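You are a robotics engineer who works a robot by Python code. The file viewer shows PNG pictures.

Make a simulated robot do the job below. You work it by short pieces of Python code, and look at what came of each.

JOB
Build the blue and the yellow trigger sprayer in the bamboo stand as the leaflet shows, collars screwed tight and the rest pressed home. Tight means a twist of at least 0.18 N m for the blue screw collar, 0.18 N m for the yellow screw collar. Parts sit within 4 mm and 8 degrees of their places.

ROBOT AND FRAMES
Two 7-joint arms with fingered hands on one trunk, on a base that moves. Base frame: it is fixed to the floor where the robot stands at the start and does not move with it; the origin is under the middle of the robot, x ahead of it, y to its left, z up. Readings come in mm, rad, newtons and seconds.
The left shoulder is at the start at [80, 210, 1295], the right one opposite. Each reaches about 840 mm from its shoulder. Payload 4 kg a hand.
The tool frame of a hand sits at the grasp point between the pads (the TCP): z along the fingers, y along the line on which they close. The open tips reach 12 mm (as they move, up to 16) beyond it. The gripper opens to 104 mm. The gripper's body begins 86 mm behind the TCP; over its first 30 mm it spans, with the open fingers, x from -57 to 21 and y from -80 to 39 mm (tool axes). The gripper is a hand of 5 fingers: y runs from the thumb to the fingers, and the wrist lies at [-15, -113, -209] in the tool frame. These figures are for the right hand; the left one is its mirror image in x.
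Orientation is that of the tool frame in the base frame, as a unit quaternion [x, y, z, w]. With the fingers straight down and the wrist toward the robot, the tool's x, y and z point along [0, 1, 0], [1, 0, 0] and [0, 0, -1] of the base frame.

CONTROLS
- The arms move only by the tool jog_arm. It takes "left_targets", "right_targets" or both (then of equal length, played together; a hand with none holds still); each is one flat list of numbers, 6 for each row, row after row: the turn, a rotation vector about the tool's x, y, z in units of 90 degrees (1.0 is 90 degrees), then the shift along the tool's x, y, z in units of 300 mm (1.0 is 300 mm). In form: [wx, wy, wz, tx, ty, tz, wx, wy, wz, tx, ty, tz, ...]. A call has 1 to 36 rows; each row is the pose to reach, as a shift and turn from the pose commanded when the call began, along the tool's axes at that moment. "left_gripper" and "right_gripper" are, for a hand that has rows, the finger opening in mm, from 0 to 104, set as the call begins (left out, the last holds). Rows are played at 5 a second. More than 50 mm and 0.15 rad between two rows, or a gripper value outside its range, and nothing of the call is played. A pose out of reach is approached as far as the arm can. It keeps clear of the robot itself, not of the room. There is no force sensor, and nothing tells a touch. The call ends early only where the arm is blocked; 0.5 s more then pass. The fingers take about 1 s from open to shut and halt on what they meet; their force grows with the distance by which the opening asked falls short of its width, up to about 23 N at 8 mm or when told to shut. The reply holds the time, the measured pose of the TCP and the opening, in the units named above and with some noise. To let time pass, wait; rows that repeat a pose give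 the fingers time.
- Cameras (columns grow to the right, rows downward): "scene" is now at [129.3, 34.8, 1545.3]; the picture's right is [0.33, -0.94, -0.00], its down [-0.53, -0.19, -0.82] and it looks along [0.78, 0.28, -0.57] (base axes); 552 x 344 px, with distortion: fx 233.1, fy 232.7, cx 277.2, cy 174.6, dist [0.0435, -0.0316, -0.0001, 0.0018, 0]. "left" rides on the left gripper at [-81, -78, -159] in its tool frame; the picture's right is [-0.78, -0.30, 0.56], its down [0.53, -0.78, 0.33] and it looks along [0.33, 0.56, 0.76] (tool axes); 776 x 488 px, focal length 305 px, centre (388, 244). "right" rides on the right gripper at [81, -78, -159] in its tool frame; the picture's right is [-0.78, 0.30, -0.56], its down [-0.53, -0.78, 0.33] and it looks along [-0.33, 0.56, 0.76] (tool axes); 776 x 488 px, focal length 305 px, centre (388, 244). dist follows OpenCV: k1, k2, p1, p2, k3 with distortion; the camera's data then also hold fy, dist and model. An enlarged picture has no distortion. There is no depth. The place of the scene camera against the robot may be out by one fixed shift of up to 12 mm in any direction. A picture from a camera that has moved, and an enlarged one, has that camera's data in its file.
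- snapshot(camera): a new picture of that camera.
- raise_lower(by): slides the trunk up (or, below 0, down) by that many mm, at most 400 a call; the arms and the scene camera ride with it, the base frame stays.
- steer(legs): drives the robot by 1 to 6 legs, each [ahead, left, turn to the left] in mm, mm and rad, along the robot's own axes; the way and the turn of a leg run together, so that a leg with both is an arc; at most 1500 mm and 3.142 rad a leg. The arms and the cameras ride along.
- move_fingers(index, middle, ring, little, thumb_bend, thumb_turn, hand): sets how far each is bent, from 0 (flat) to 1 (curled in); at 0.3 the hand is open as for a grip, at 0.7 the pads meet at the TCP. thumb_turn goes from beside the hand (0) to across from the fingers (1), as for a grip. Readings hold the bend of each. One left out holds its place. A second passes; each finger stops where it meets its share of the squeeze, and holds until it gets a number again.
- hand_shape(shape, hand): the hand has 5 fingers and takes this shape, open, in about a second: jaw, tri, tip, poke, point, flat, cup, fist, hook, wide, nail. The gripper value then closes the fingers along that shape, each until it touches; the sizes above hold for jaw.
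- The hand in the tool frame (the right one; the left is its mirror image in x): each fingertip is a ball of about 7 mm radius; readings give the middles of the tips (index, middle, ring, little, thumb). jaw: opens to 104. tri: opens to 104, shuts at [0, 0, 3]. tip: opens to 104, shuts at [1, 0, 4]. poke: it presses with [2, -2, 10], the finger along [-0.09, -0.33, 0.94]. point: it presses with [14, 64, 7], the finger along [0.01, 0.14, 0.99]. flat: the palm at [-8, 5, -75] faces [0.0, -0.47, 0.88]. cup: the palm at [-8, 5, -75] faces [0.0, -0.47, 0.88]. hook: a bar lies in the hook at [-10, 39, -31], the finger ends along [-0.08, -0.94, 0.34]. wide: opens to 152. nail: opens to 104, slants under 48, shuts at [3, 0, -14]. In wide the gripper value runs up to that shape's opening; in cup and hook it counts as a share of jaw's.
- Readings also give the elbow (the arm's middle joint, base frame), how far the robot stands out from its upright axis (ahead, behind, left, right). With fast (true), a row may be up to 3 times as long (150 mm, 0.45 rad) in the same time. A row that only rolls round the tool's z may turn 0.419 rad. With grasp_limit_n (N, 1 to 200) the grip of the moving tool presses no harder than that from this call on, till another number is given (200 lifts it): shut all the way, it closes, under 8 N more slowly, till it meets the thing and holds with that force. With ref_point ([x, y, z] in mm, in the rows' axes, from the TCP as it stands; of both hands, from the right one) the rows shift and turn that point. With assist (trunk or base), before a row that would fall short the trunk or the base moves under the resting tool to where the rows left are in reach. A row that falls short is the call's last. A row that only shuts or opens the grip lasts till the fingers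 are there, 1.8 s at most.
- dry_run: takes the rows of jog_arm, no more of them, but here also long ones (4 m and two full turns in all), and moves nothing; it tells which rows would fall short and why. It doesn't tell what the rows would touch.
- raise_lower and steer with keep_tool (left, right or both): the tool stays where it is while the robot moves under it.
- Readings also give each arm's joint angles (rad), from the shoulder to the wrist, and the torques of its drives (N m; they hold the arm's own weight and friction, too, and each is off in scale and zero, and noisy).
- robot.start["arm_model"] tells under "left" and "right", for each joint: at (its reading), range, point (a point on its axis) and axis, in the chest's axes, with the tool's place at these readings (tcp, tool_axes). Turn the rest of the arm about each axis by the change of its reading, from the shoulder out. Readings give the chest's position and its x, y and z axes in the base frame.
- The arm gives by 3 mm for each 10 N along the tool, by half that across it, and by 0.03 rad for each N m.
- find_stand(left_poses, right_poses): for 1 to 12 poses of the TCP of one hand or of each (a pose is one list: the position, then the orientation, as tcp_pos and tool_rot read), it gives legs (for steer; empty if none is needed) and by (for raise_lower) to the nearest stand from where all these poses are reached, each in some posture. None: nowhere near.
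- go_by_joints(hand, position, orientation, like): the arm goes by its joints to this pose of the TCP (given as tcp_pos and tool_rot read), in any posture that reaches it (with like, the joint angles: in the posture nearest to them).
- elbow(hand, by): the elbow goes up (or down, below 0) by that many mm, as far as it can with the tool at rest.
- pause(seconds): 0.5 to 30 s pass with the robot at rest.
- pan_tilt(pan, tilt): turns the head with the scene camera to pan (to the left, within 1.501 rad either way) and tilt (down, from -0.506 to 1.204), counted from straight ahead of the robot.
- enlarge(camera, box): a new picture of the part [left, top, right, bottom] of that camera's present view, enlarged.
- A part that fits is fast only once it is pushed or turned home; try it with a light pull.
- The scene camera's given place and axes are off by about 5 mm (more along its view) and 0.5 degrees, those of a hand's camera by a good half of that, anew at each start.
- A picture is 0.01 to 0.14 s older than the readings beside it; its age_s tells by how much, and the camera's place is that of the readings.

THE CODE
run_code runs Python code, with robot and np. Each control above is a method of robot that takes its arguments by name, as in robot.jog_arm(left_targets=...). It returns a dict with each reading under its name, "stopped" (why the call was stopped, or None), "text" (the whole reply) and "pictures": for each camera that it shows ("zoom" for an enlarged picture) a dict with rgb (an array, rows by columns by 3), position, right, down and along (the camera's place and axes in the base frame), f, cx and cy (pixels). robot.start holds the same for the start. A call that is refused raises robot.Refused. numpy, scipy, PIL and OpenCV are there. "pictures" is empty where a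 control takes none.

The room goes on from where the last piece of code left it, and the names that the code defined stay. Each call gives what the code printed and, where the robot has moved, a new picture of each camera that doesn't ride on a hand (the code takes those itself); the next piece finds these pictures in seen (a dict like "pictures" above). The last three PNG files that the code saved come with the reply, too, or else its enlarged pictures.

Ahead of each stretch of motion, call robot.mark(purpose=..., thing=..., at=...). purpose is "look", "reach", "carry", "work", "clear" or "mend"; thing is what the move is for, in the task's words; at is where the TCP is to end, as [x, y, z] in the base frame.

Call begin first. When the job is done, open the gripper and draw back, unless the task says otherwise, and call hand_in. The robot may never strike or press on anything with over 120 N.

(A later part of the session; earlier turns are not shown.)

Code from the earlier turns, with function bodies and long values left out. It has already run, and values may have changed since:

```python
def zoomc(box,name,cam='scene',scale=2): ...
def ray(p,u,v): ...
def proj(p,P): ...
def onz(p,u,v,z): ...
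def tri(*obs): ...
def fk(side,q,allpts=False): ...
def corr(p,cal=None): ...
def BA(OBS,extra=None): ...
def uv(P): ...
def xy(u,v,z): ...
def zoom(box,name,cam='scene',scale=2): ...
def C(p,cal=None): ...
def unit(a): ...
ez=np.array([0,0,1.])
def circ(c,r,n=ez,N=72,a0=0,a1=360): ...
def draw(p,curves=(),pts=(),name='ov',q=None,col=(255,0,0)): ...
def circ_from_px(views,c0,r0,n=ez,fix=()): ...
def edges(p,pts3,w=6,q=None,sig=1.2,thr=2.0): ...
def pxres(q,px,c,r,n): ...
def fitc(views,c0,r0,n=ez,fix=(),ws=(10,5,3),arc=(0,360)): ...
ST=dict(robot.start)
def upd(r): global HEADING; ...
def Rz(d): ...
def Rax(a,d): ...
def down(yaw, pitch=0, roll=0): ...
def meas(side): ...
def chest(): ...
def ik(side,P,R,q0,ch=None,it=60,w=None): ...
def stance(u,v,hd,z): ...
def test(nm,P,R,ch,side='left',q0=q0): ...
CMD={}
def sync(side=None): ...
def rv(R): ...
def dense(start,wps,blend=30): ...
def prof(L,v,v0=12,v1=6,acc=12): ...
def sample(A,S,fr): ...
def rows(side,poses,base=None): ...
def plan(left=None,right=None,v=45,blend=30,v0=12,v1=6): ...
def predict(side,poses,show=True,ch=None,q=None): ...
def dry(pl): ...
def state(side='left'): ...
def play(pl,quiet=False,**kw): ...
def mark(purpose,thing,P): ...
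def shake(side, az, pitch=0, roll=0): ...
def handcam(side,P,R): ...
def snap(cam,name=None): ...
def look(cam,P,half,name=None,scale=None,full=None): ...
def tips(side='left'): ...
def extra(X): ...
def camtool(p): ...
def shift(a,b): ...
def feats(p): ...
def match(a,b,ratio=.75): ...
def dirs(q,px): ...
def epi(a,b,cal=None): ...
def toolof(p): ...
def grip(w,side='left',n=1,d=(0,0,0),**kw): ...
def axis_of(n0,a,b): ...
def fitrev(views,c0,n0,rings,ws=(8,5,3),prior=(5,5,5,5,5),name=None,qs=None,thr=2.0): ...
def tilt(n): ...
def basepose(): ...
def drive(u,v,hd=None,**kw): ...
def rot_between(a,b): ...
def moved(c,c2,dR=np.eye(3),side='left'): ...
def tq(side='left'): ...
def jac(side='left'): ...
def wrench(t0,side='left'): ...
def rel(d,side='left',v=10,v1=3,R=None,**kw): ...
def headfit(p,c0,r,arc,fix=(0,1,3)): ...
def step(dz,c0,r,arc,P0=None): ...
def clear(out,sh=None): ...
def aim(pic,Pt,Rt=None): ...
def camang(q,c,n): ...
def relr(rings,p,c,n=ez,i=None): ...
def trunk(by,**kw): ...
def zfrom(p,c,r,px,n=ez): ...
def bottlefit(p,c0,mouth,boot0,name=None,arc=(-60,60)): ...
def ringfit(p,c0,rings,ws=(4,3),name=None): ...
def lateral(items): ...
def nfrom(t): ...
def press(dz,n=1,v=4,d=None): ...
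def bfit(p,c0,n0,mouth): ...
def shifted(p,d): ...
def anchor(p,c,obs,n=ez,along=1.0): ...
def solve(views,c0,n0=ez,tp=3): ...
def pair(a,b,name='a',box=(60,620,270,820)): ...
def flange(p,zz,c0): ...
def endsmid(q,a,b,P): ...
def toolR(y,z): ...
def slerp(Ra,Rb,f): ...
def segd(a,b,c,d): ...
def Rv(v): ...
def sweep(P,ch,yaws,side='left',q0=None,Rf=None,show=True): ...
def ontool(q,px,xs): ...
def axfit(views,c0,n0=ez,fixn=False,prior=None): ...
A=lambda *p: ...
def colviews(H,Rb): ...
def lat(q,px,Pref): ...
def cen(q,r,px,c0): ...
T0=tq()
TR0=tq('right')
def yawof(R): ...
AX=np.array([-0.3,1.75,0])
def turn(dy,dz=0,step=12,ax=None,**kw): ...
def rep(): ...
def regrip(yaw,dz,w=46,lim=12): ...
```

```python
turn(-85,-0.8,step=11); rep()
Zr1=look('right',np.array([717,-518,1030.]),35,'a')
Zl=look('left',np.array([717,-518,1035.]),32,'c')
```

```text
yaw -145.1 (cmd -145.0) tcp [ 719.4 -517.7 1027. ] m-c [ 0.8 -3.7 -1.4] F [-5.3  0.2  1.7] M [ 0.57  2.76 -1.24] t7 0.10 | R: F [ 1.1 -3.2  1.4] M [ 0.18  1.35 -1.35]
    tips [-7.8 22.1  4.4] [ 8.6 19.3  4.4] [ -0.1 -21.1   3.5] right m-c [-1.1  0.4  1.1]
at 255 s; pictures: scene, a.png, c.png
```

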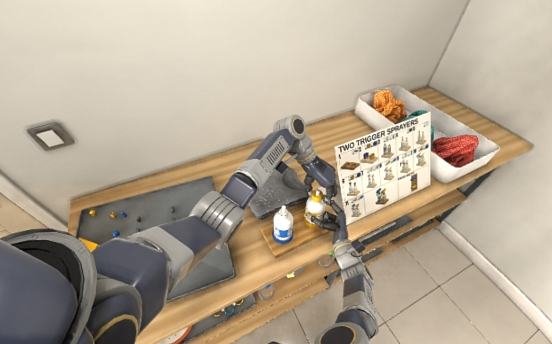

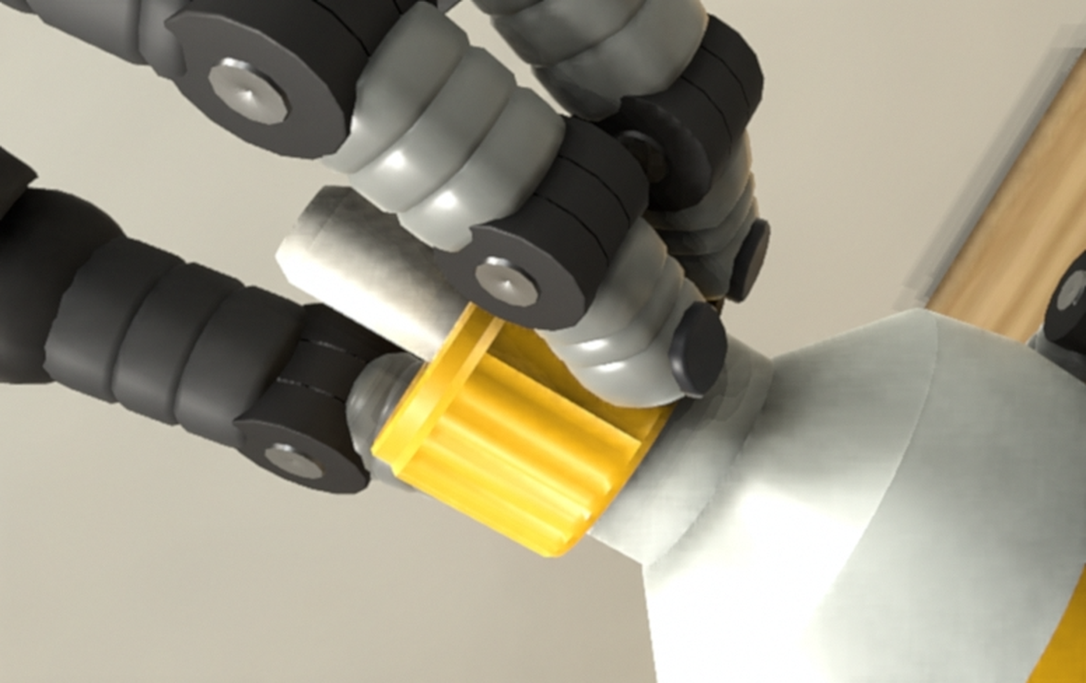

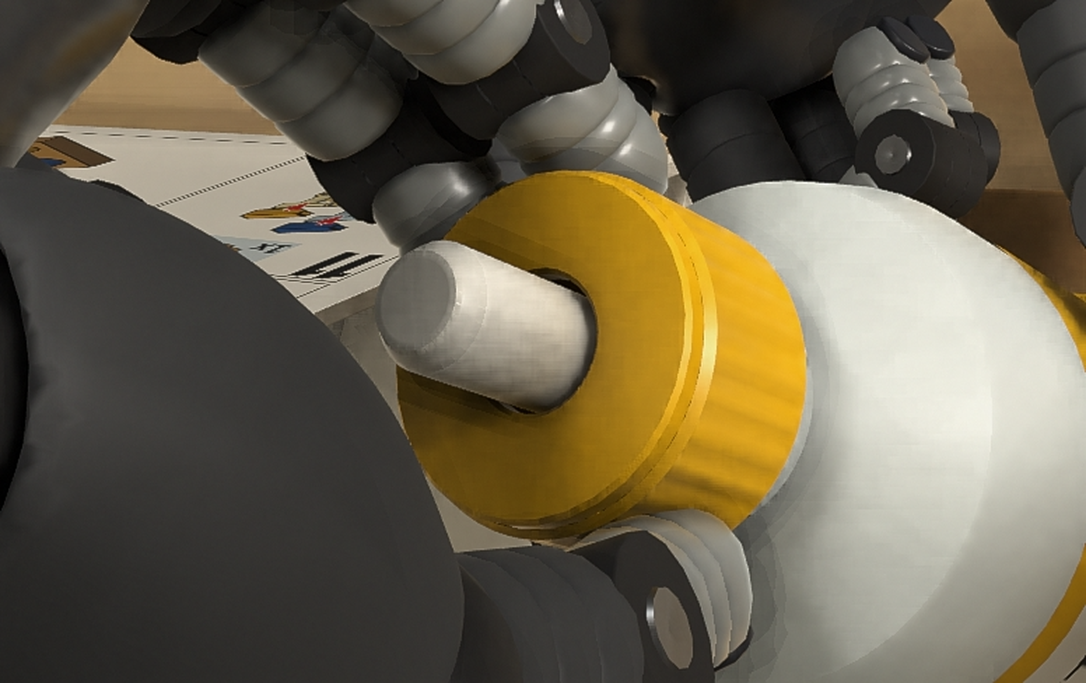

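```python
regrip(25,1.0); rep()
Zl0=look('left',np.array([717,-518,1035.]),32,'b')
turn(-85,-0.8,step=11); rep()
Zr1=look('right',np.array([717,-518,1030.]),35,'a')
Zl=look('left',np.array([717,-518,1035.]),32,'c')
```

```text
yaw 24.7 (cmd 25.0) tcp [ 714.5 -518.7 1026.8] m-c [-0.7 -3.5 -2.6] F [-0.9  0.4  1.3] M [0.35 0.19 0.29] t7 0.16 | R: F [0.9 0.2 1.1] M [-0.05 -0.48 -0.08]
    tips [-8.9 21.7  4.1] [ 8.9 21.   4.1] [  0.6 -22.2   3.3] right m-c [-1.2  0.8  1.7]
yaw -60.0 (cmd -60.0) tcp [ 718.  -516.8 1026.2] m-c [ 1.7 -3.7 -2.4] F [-3.  -2.8  0.2] M [-4.13 -0.05 -1.17] t7 0.06 | R: F [ 1.3 -1.6  1.6] M [ 0.26  2.08 -1.45]
    tips [-8.9 21.7  4.1] [ 8.7 19.9  4.8] [  0.6 -22.2   3.3] right m-c [-1.1  1.3  1.6]
at 262 s; pictures: scene, b.png, a.png, c.png
```

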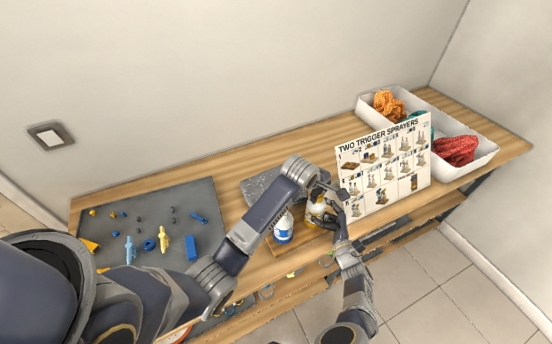

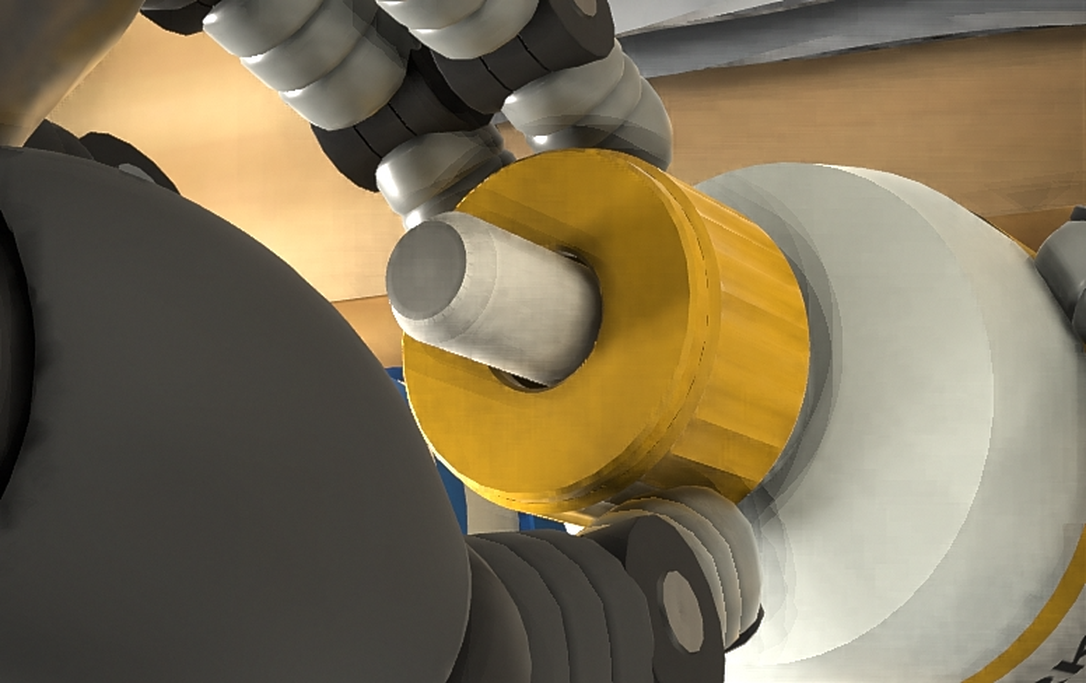

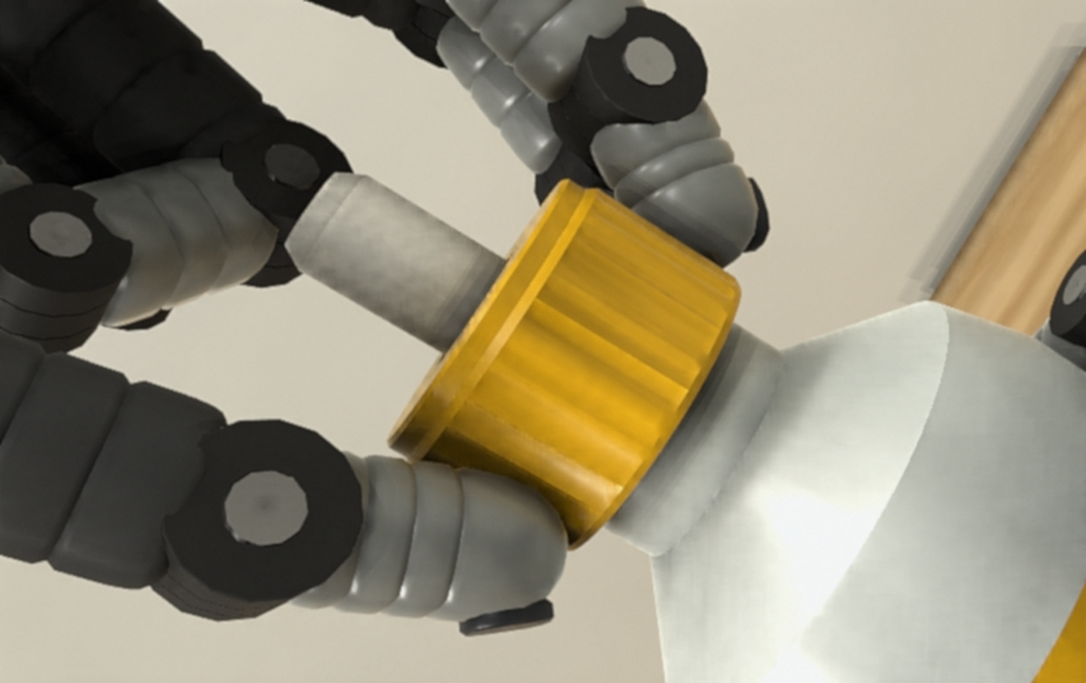

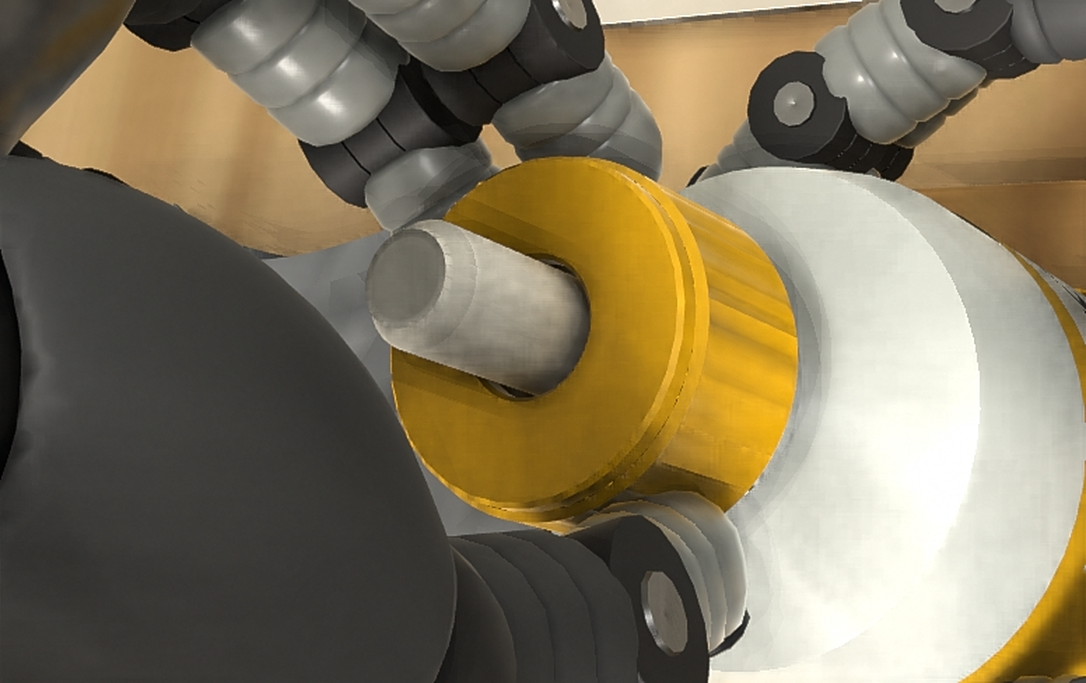

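```python
REF={-60:tq().copy()}
turn(-42,-0.3,step=11); rep(); print(tq())
Zr0=look('right',np.array([717,-518,1030.]),35,'a')
turn(-43,-0.3,step=11); rep(); print(tq())
Zr1=look('right',np.array([717,-518,1030.]),35,'b')
Zl=look('left',np.array([717,-518,1035.]),32,'c')
```

```text
yaw -102.1 (cmd -102.0) tcp [ 718.  -517.2 1026.3] m-c [ 0.3 -4.1 -2. ] F [-4.5 -1.3  0.5] M [-2.38  1.33 -0.59] t7 0.08 | R: F [ 1.1 -2.8  1.2] M [ 0.14  1.62 -1.07]
    tips [-8.9 21.7  4.1] [ 8.7 19.9  4.8] [  0.6 -22.2   3.3] right m-c [-1.   1.2  0.5]
[ 0.43 10.94  1.93  4.49  0.62 -0.19  0.08]
yaw -145.1 (cmd -145.0) tcp [ 717.8 -517.6 1026.1] m-c [-0.8 -3.7 -1.9] F [-4.7  0.1  2.5] M [ 0.34  2.65 -1.04] t7 0.12 | R: F [ 1.3 -2.6  1.2] M [-0.11 -1.38  0.62]
    tips [-8.9 21.7  4.1] [ 8.7 19.9  4.8] [  0.6 -22.5   3.1] right m-c [-0.9  1.6  0.8]
[ 0.45 13.44  2.05  4.02  0.53 -0.57  0.12]
at 265 s; pictures: scene, a.png, b.png, c.png
```

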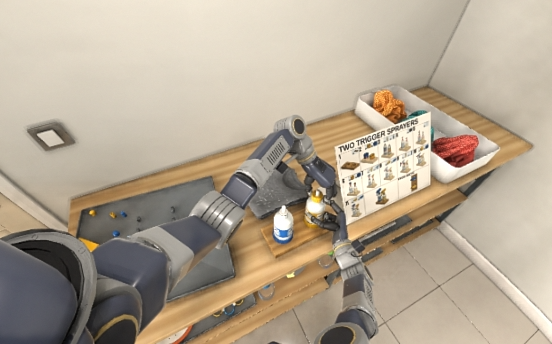

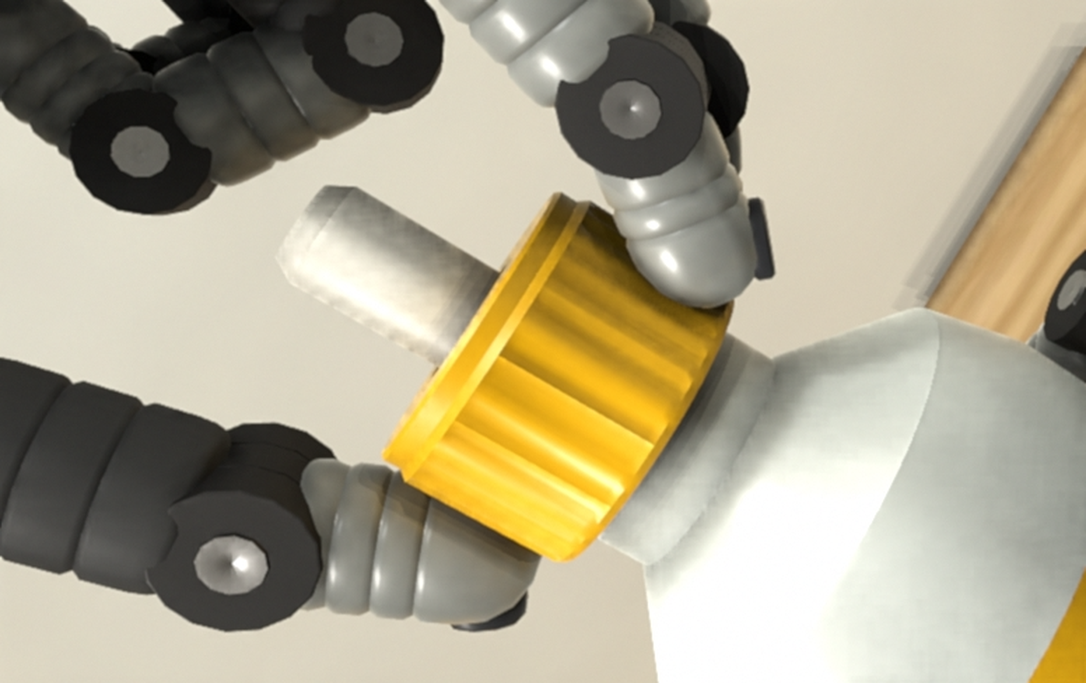

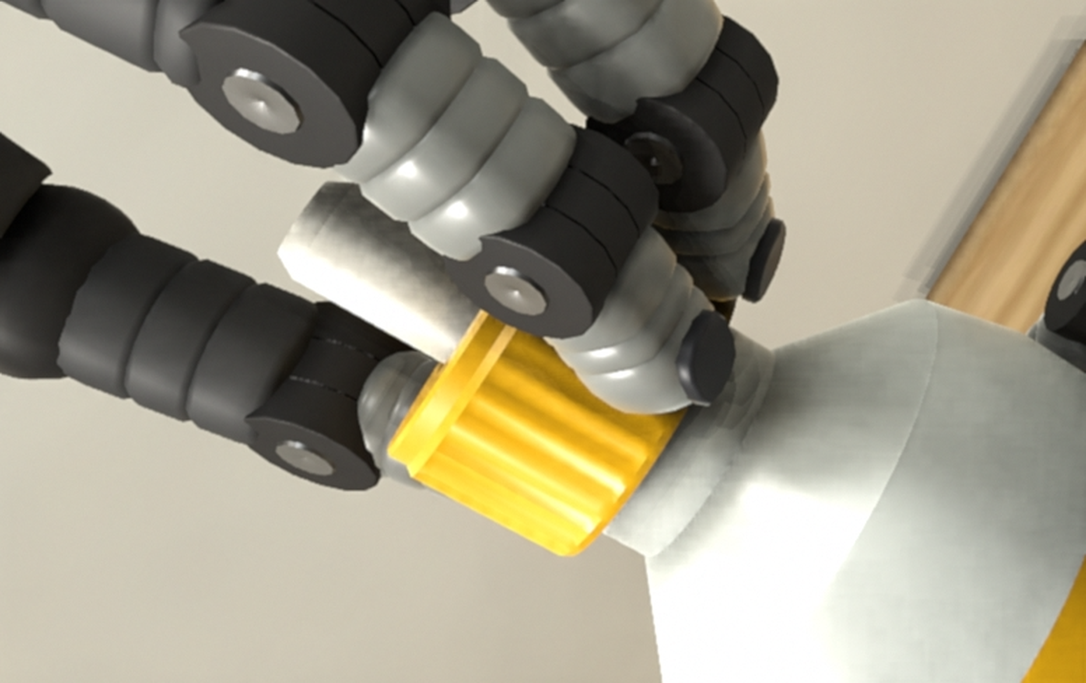

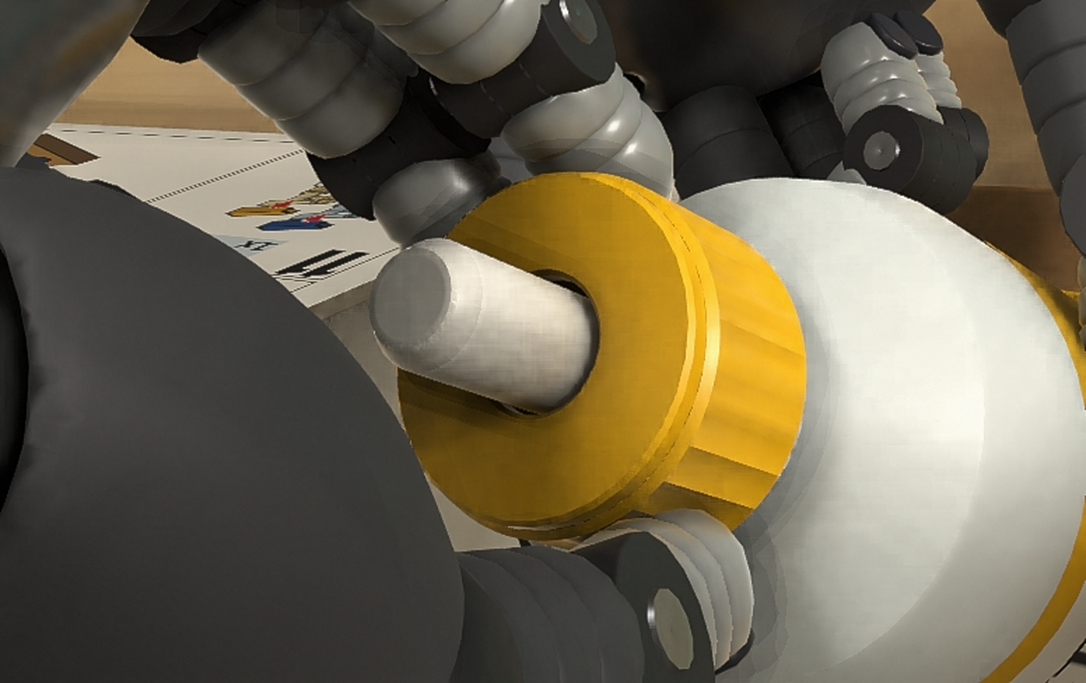

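```python
REF[-145]=tq().copy()
regrip(25,1.0,lim=14); rep(); REF[25]=tq().copy()
Zl0=look('left',np.array([717,-518,1035.]),32,'a')
turn(-42,-0.4,step=11); rep(); print(tq())
Zl1=look('left',np.array([717,-518,1035.]),32,'b')
Zr1=look('right',np.array([717,-518,1030.]),35,'c')
```

```text
yaw 25.0 (cmd 25.0) tcp [ 717.5 -519.7 1027. ] m-c [ 2.2 -4.6 -2. ] F [-0.5  0.6  0.1] M [0.87 0.24 0.52] t7 0.11 | R: F [ 0.4 -1.   1.2] M [ 0.05  0.76 -0.63]
    tips [-9.  20.7  4. ] [ 7.7 22.3  3.6] [ -0.1 -22.6   2.8] right m-c [-0.8 -0.5  0.5]
yaw -17.2 (cmd -17.0) tcp [ 716.1 -517.5 1027.1] m-c [ 0.7 -3.6 -1.5] F [-0.3 -0.2 -0.7] M [-0.97  0.16 -0.57] t7 0.08 | R: F [ 0.8 -1.9  0.7] M [-0.1  -0.69  0.61]
    tips [-9.  20.7  4. ] [ 9.  21.2  3.7] [ -0.9 -21.2   3.1] right m-c [-0.9  0.   0.8]
[-0.19 12.22  1.2   5.   -0.67  0.06  0.08]
at 272 s; pictures: scene, a.png, b.png, c.png
```

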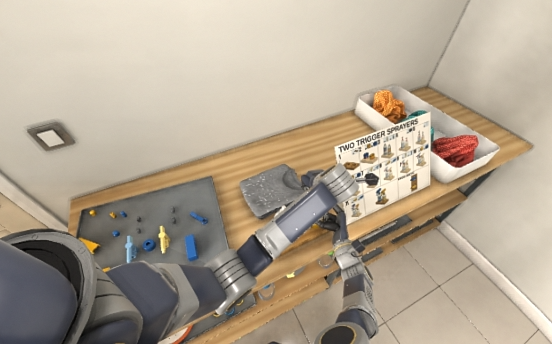

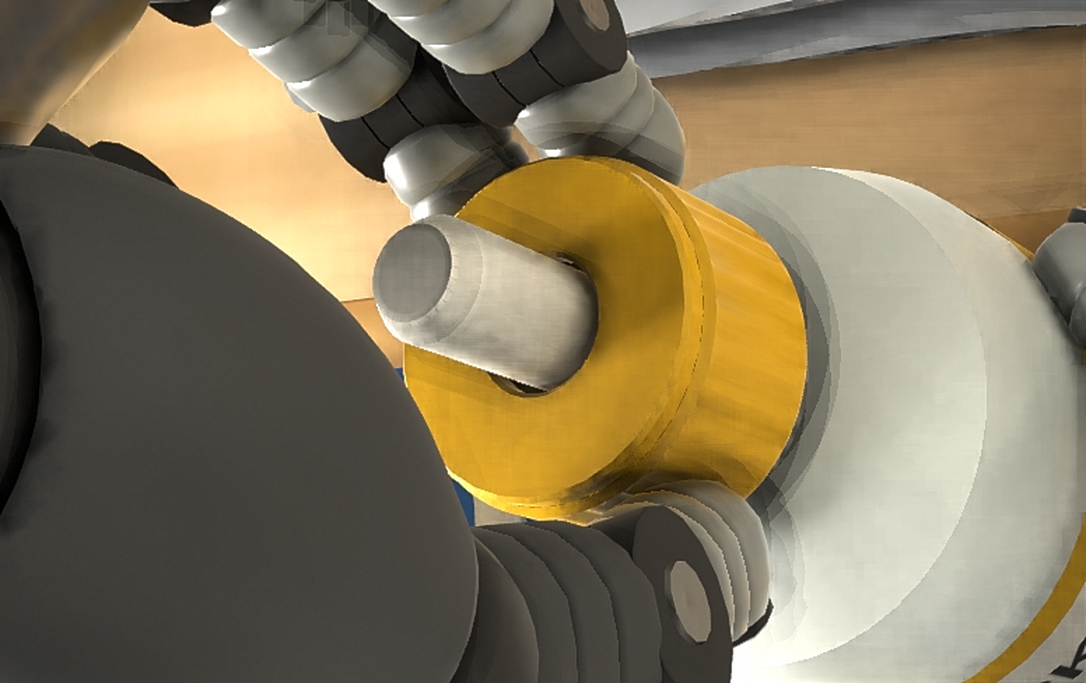

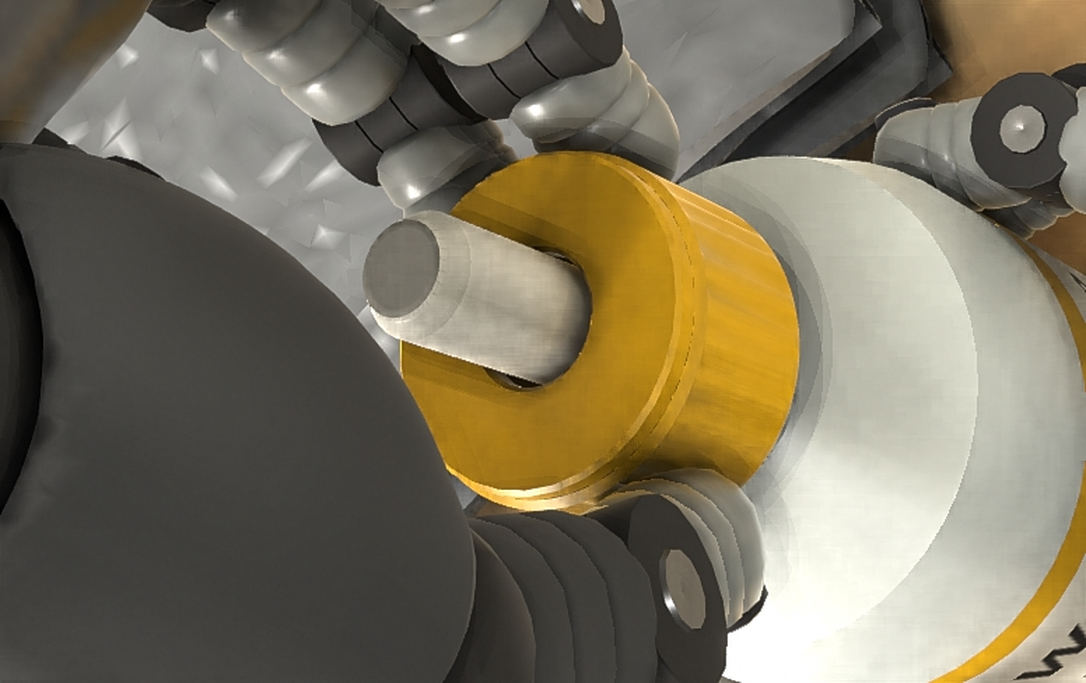

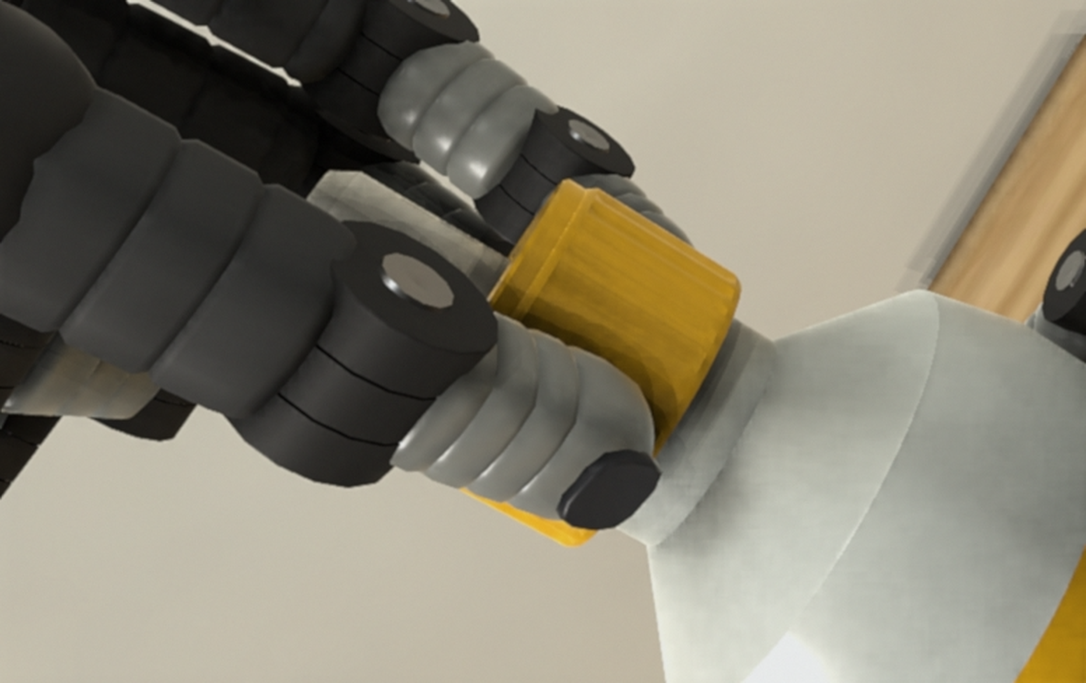

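```python
turn(-43,-0.3,step=11); rep(); print(tq(), tq()-REF[-60])
Zl1=look('left',np.array([717,-518,1035.]),32,'b')
Zr1=look('right',np.array([717,-518,1030.]),35,'c')
```

```text
yaw -60.1 (cmd -60.0) tcp [ 716.1 -517.4 1026.4] m-c [-0.2 -4.4 -1.9] F [-1.1 -2.  -2.3] M [-3.16  0.19 -0.98] t7 0.05 | R: F [-0.1 -1.6  0.4] M [-0.    0.06 -0.59]
    tips [-9.  20.7  4. ] [ 9.  21.2  3.7] [ -0.8 -21.2   2.8] right m-c [-0.4  0.1  0.8]
[ 0.39  9.84  1.89  4.62 -0.2   0.21  0.05] [ 0.63 -0.09  0.41 -1.3  -0.53 -0.35 -0.01]
at 274 s; pictures: scene, b.png, c.png
```

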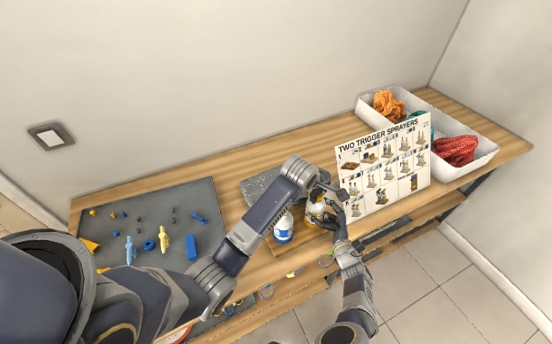

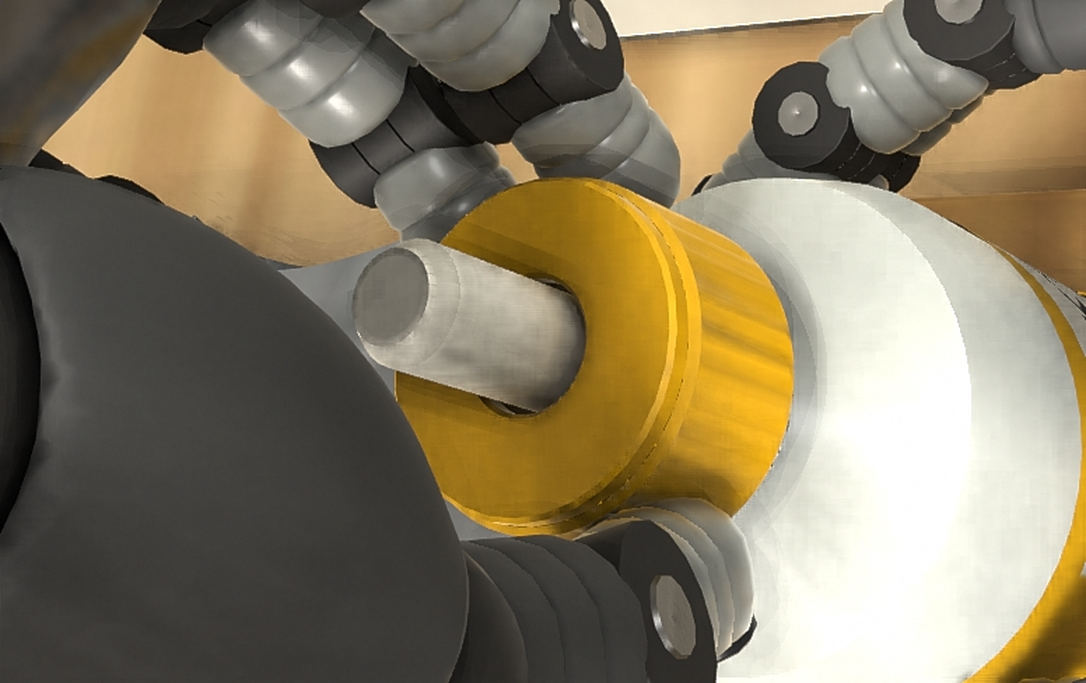

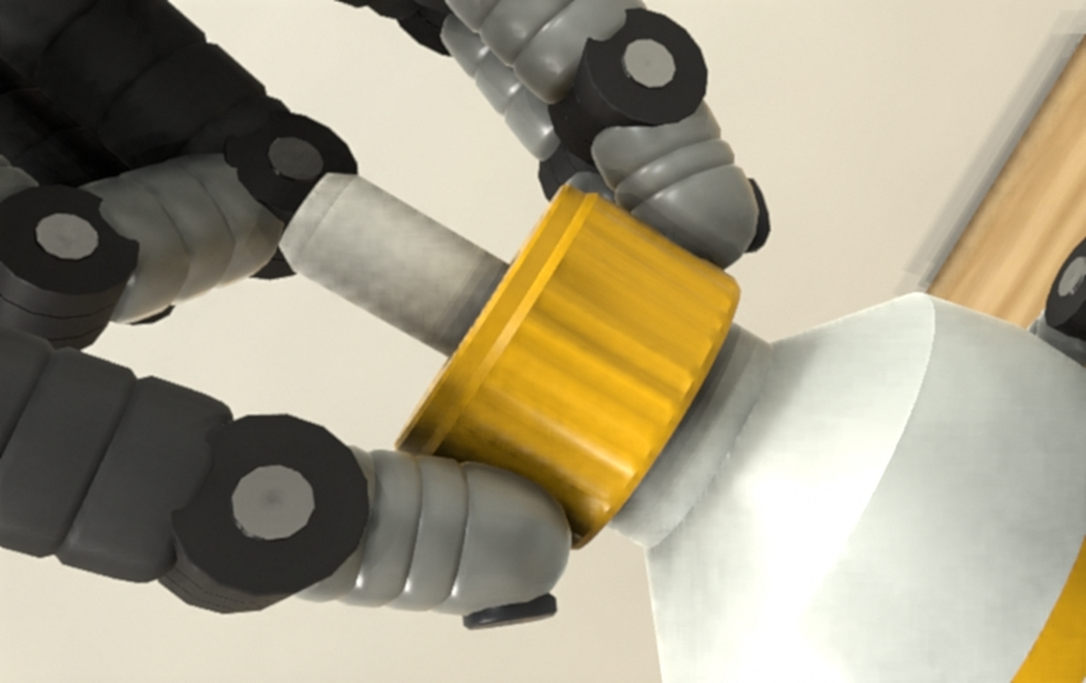

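```python
turn(-42,-0.3,step=11); rep(); print(tq())
Zr0=look('right',np.array([717,-518,1030.]),35,'a')
if abs(tq()[6]-0.08)<0.12:
    turn(-43,-0.3,step=11); rep(); print(tq(),tq()-REF[-145])
    Zr1=look('right',np.array([717,-518,1030.]),35,'b')
Zl=look('left',np.array([717,-518,1035.]),32,'c')
```

```text
yaw -102.1 (cmd -102.0) tcp [ 718.9 -517.6 1025.8] m-c [ 1.3 -4.6 -2.2] F [-2.8 -3.1  1.1] M [-2.    1.18 -0.55] t7 0.04 | R: F [-0.1 -1.2  0.4] M [-0.1  -0.28  0.2 ]
    tips [-9.  20.7  4. ] [ 8.9 19.8  2.1] [ -0.8 -21.2   2.8] right m-c [-0.5 -0.   0.7]
[ 0.39 12.44  1.96  4.98  0.45  0.41  0.04]
yaw -145.1 (cmd -145.0) tcp [ 720.2 -518.3 1025.6] m-c [ 1.7 -4.4 -2.1] F [-3.9 -1.4  3.8] M [ 0.46  2.77 -1.16] t7 0.06 | R: F [-1.3 -1.3  0.5] M [ 0.23  2.16 -1.27]
    tips [-9.  20.7  4. ] [ 8.9 19.8  2.1] [ -0.8 -21.2   2.8] right m-c [ 0.  -0.4  0.6]
[ 0.54 14.73  2.23  4.54  0.71 -0.19  0.06] [ 0.09  1.29  0.18  0.52  0.18  0.38 -0.06]
at 277 s; pictures: scene, a.png, b.png, c.png
```

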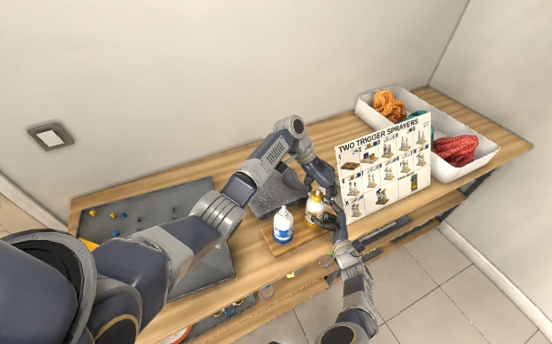

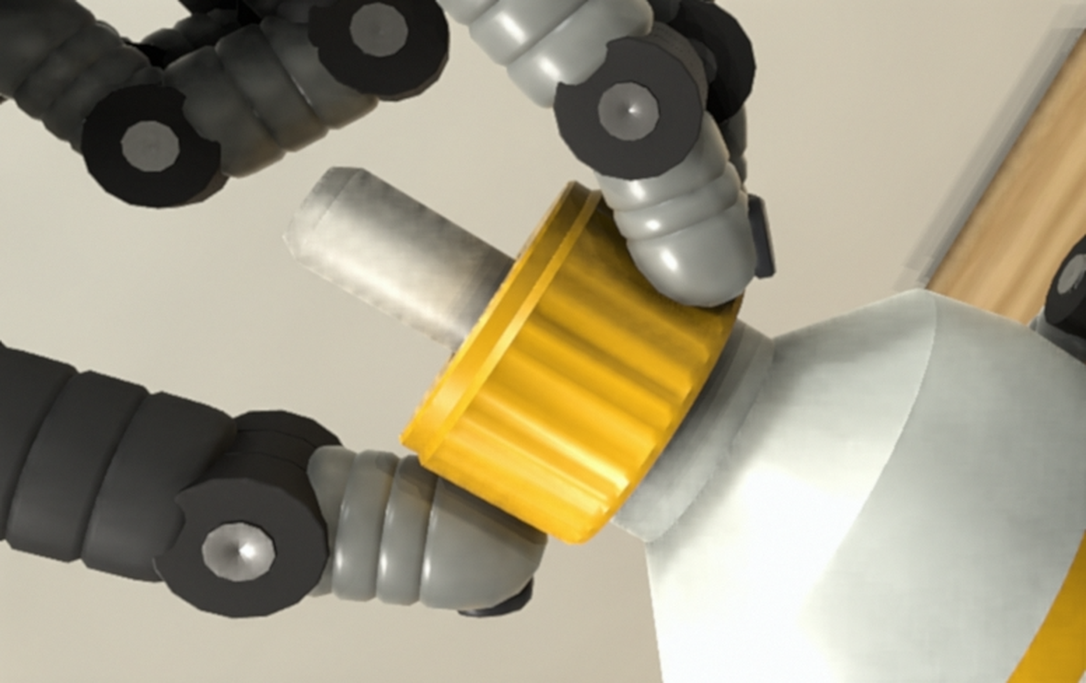

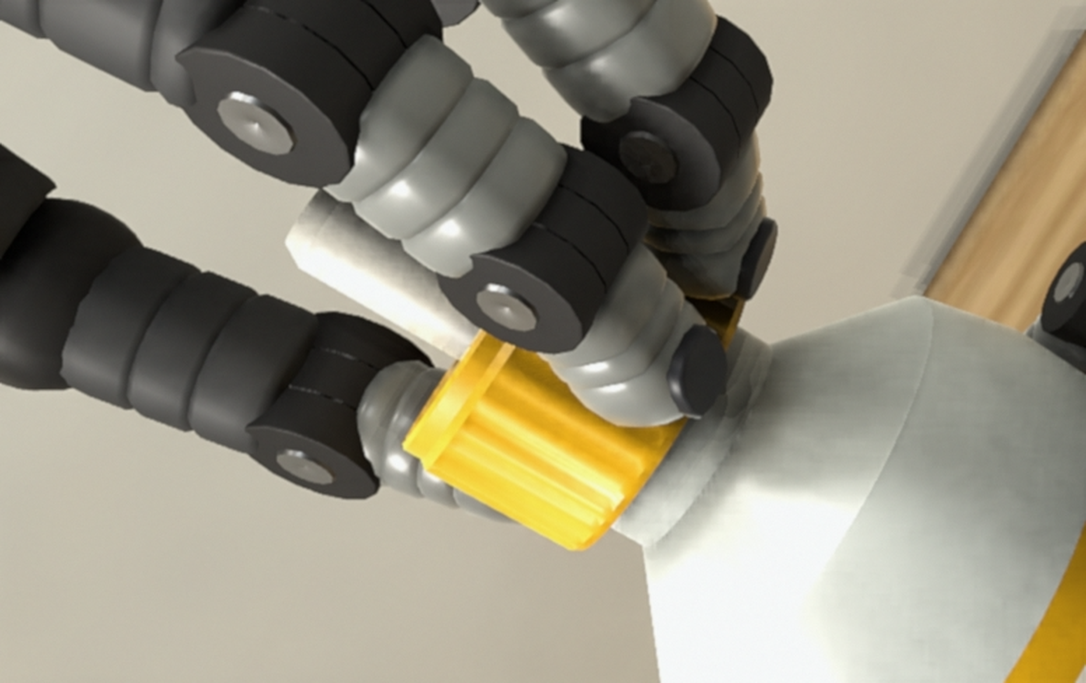

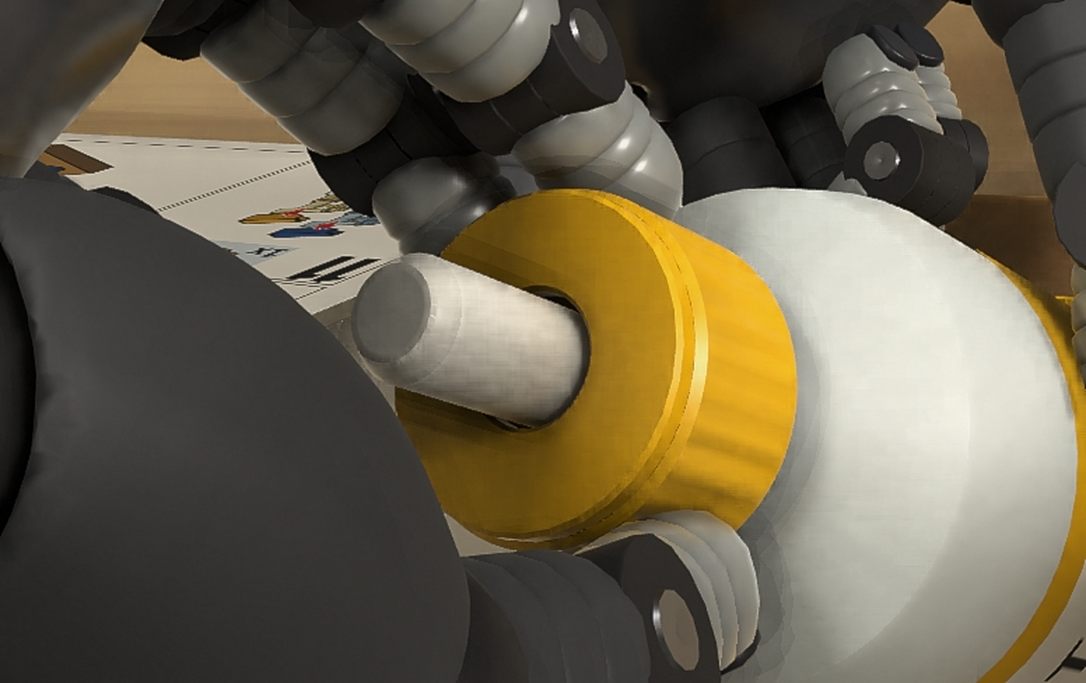

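```python
regrip(25,1.0,lim=14); rep(); print(tq()-REF[25]); REF['25b']=tq().copy()
turn(-42,-0.4,step=11); rep(); print(tq())
Zl1=look('left',np.array([717,-518,1035.]),32,'a')
Zr1=look('right',np.array([717,-518,1030.]),35,'b')
```

```text
yaw 24.9 (cmd 25.0) tcp [ 715.3 -518.5 1026.5] m-c [ 0.1 -3.3 -2.2] F [-0.6  0.4  0.3] M [0.35 0.13 0.27] t7 0.15 | R: F [ 0.7 -0.6  1.1] M [ 0.1   1.09 -0.67]
    tips [-8.6 21.7  4. ] [ 9.1 19.3  4.5] [ -0.2 -22.2   2.5] right m-c [-0.9 -0.7  0.4]
[-0.2  -0.21  0.12  0.25  0.01  0.04  0.04]
yaw -17.2 (cmd -17.0) tcp [ 715.4 -517.1 1025.1] m-c [ 0.1 -3.2 -3.2] F [-0.3 -1.8 -1. ] M [-1.72  0.   -0.95] t7 0.10 | R: F [ 1.8 -0.8  1.3] M [ 0.08  1.54 -1.1 ]
    tips [-8.6 21.7  4. ] [ 7.1 20.5  2.6] [ -1.1 -21.7   3.8] right m-c [-1.  -0.4  0.5]
[-0.56 11.79  1.21  5.3  -0.52  0.41  0.1 ]
at 284 s; pictures: scene, a.png, b.png
```

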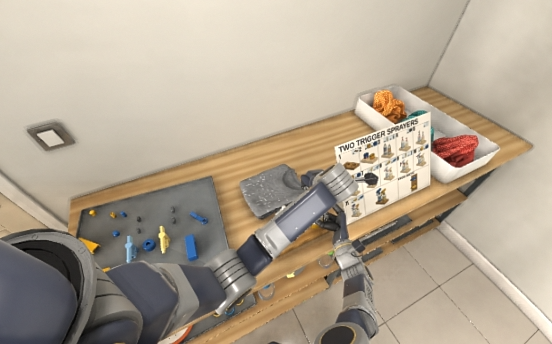

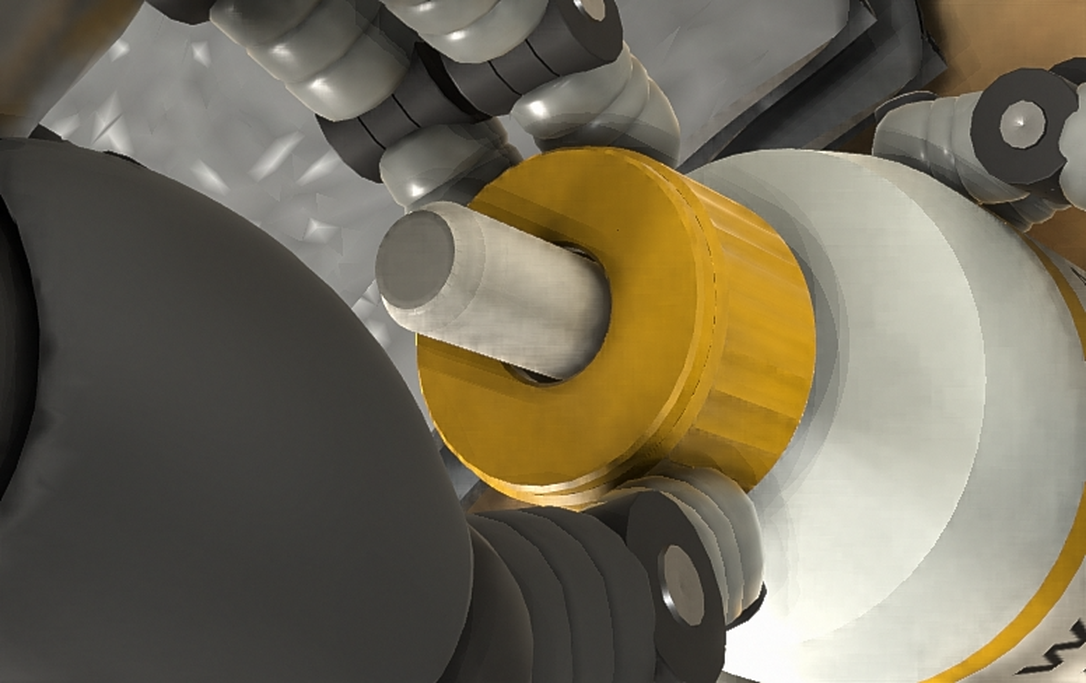

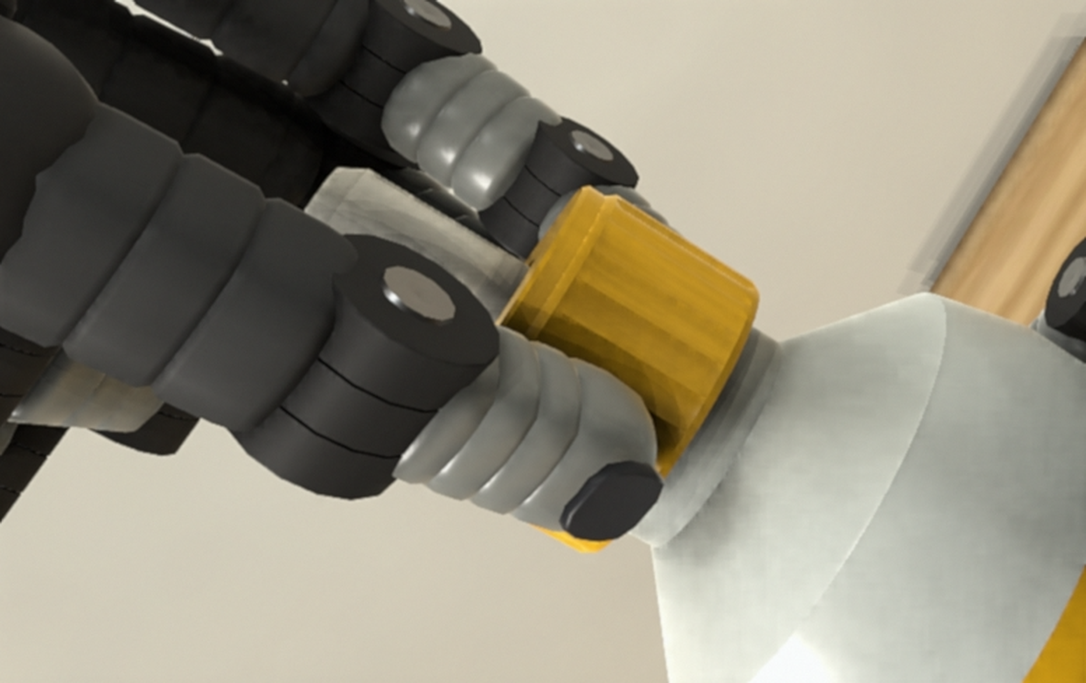

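```python
turn(-43,-0.3,step=9); rep(); print(tq(), tq()-REF[-60])
Zl1=look('left',np.array([717,-518,1035.]),32,'a')
Zr1=look('right',np.array([717,-518,1030.]),35,'b')
```

```text
yaw -59.9 (cmd -60.0) tcp [ 716.8 -516.8 1026.2] m-c [ 0.5 -3.8 -1.8] F [-2.3 -2.2 -0.1] M [-3.76  0.15 -1.2 ] t7 0.03 | R: F [ 0.7 -1.6  0.9] M [ 0.14  1.09 -0.52]
    tips [-8.6 21.7  4. ] [ 9.7 20.2  3.5] [ -1.  -21.7   3.3] right m-c [-0.9 -0.3  0.6]
[ 0.32 10.23  1.69  5.65  0.12  0.45  0.03] [ 0.56  0.3   0.21 -0.27 -0.21 -0.11 -0.03]
at 285 s; pictures: scene, a.png, b.png
```

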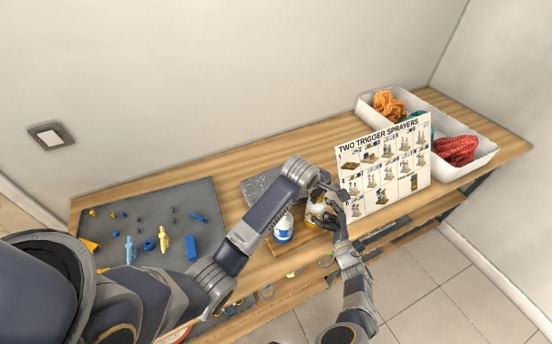

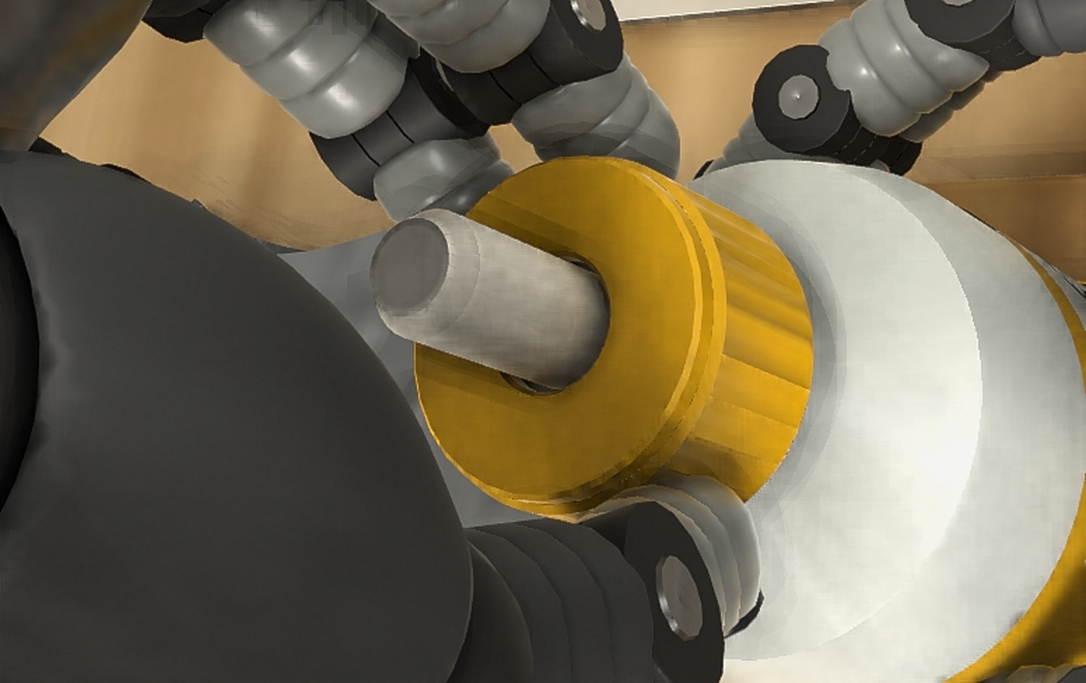

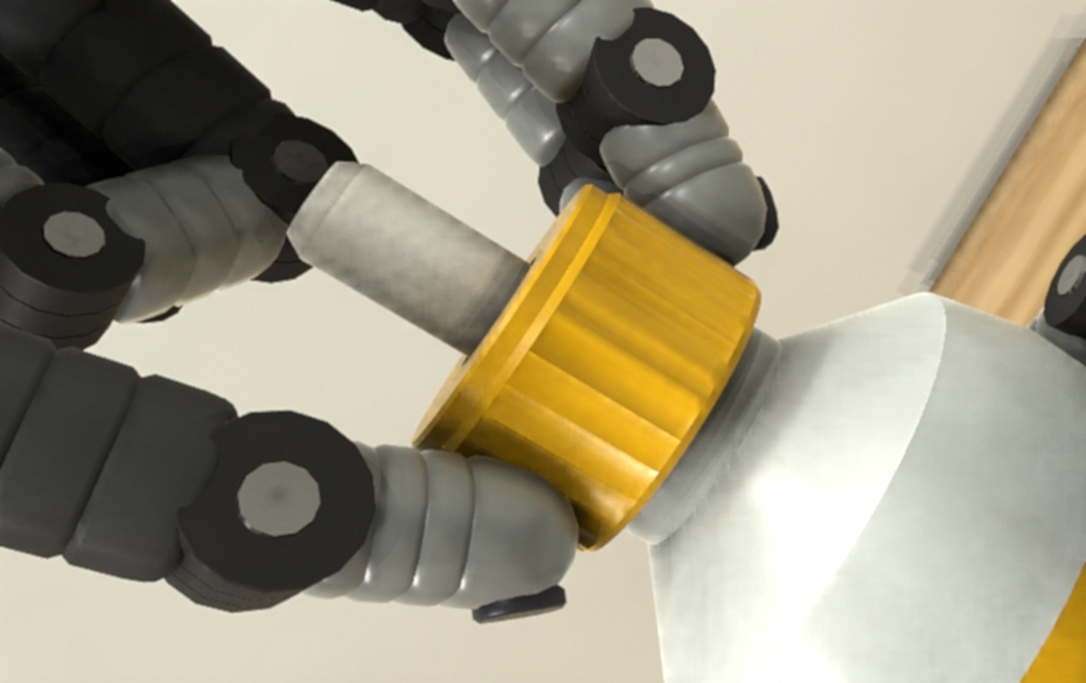

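```python
Zw=look('right',np.array([715,-518,1010.]),70,'a')
Zc=look('right',np.array([717,-518,1022.]),20,'b')
print([l for l in ST['text'].split('\n') if 'orque' in l or 'grip' in l][:6])
```

```text
['left_joint torques: [0.32, 10.23, 1.69, 5.65, 0.12, 0.45, 0.03]', 'right_joint torques: [1.02, 12.62, -1.11, 3.8, 0.93, -0.6, -0.06]']
at 285 s; pictures: a.png, b.png
```

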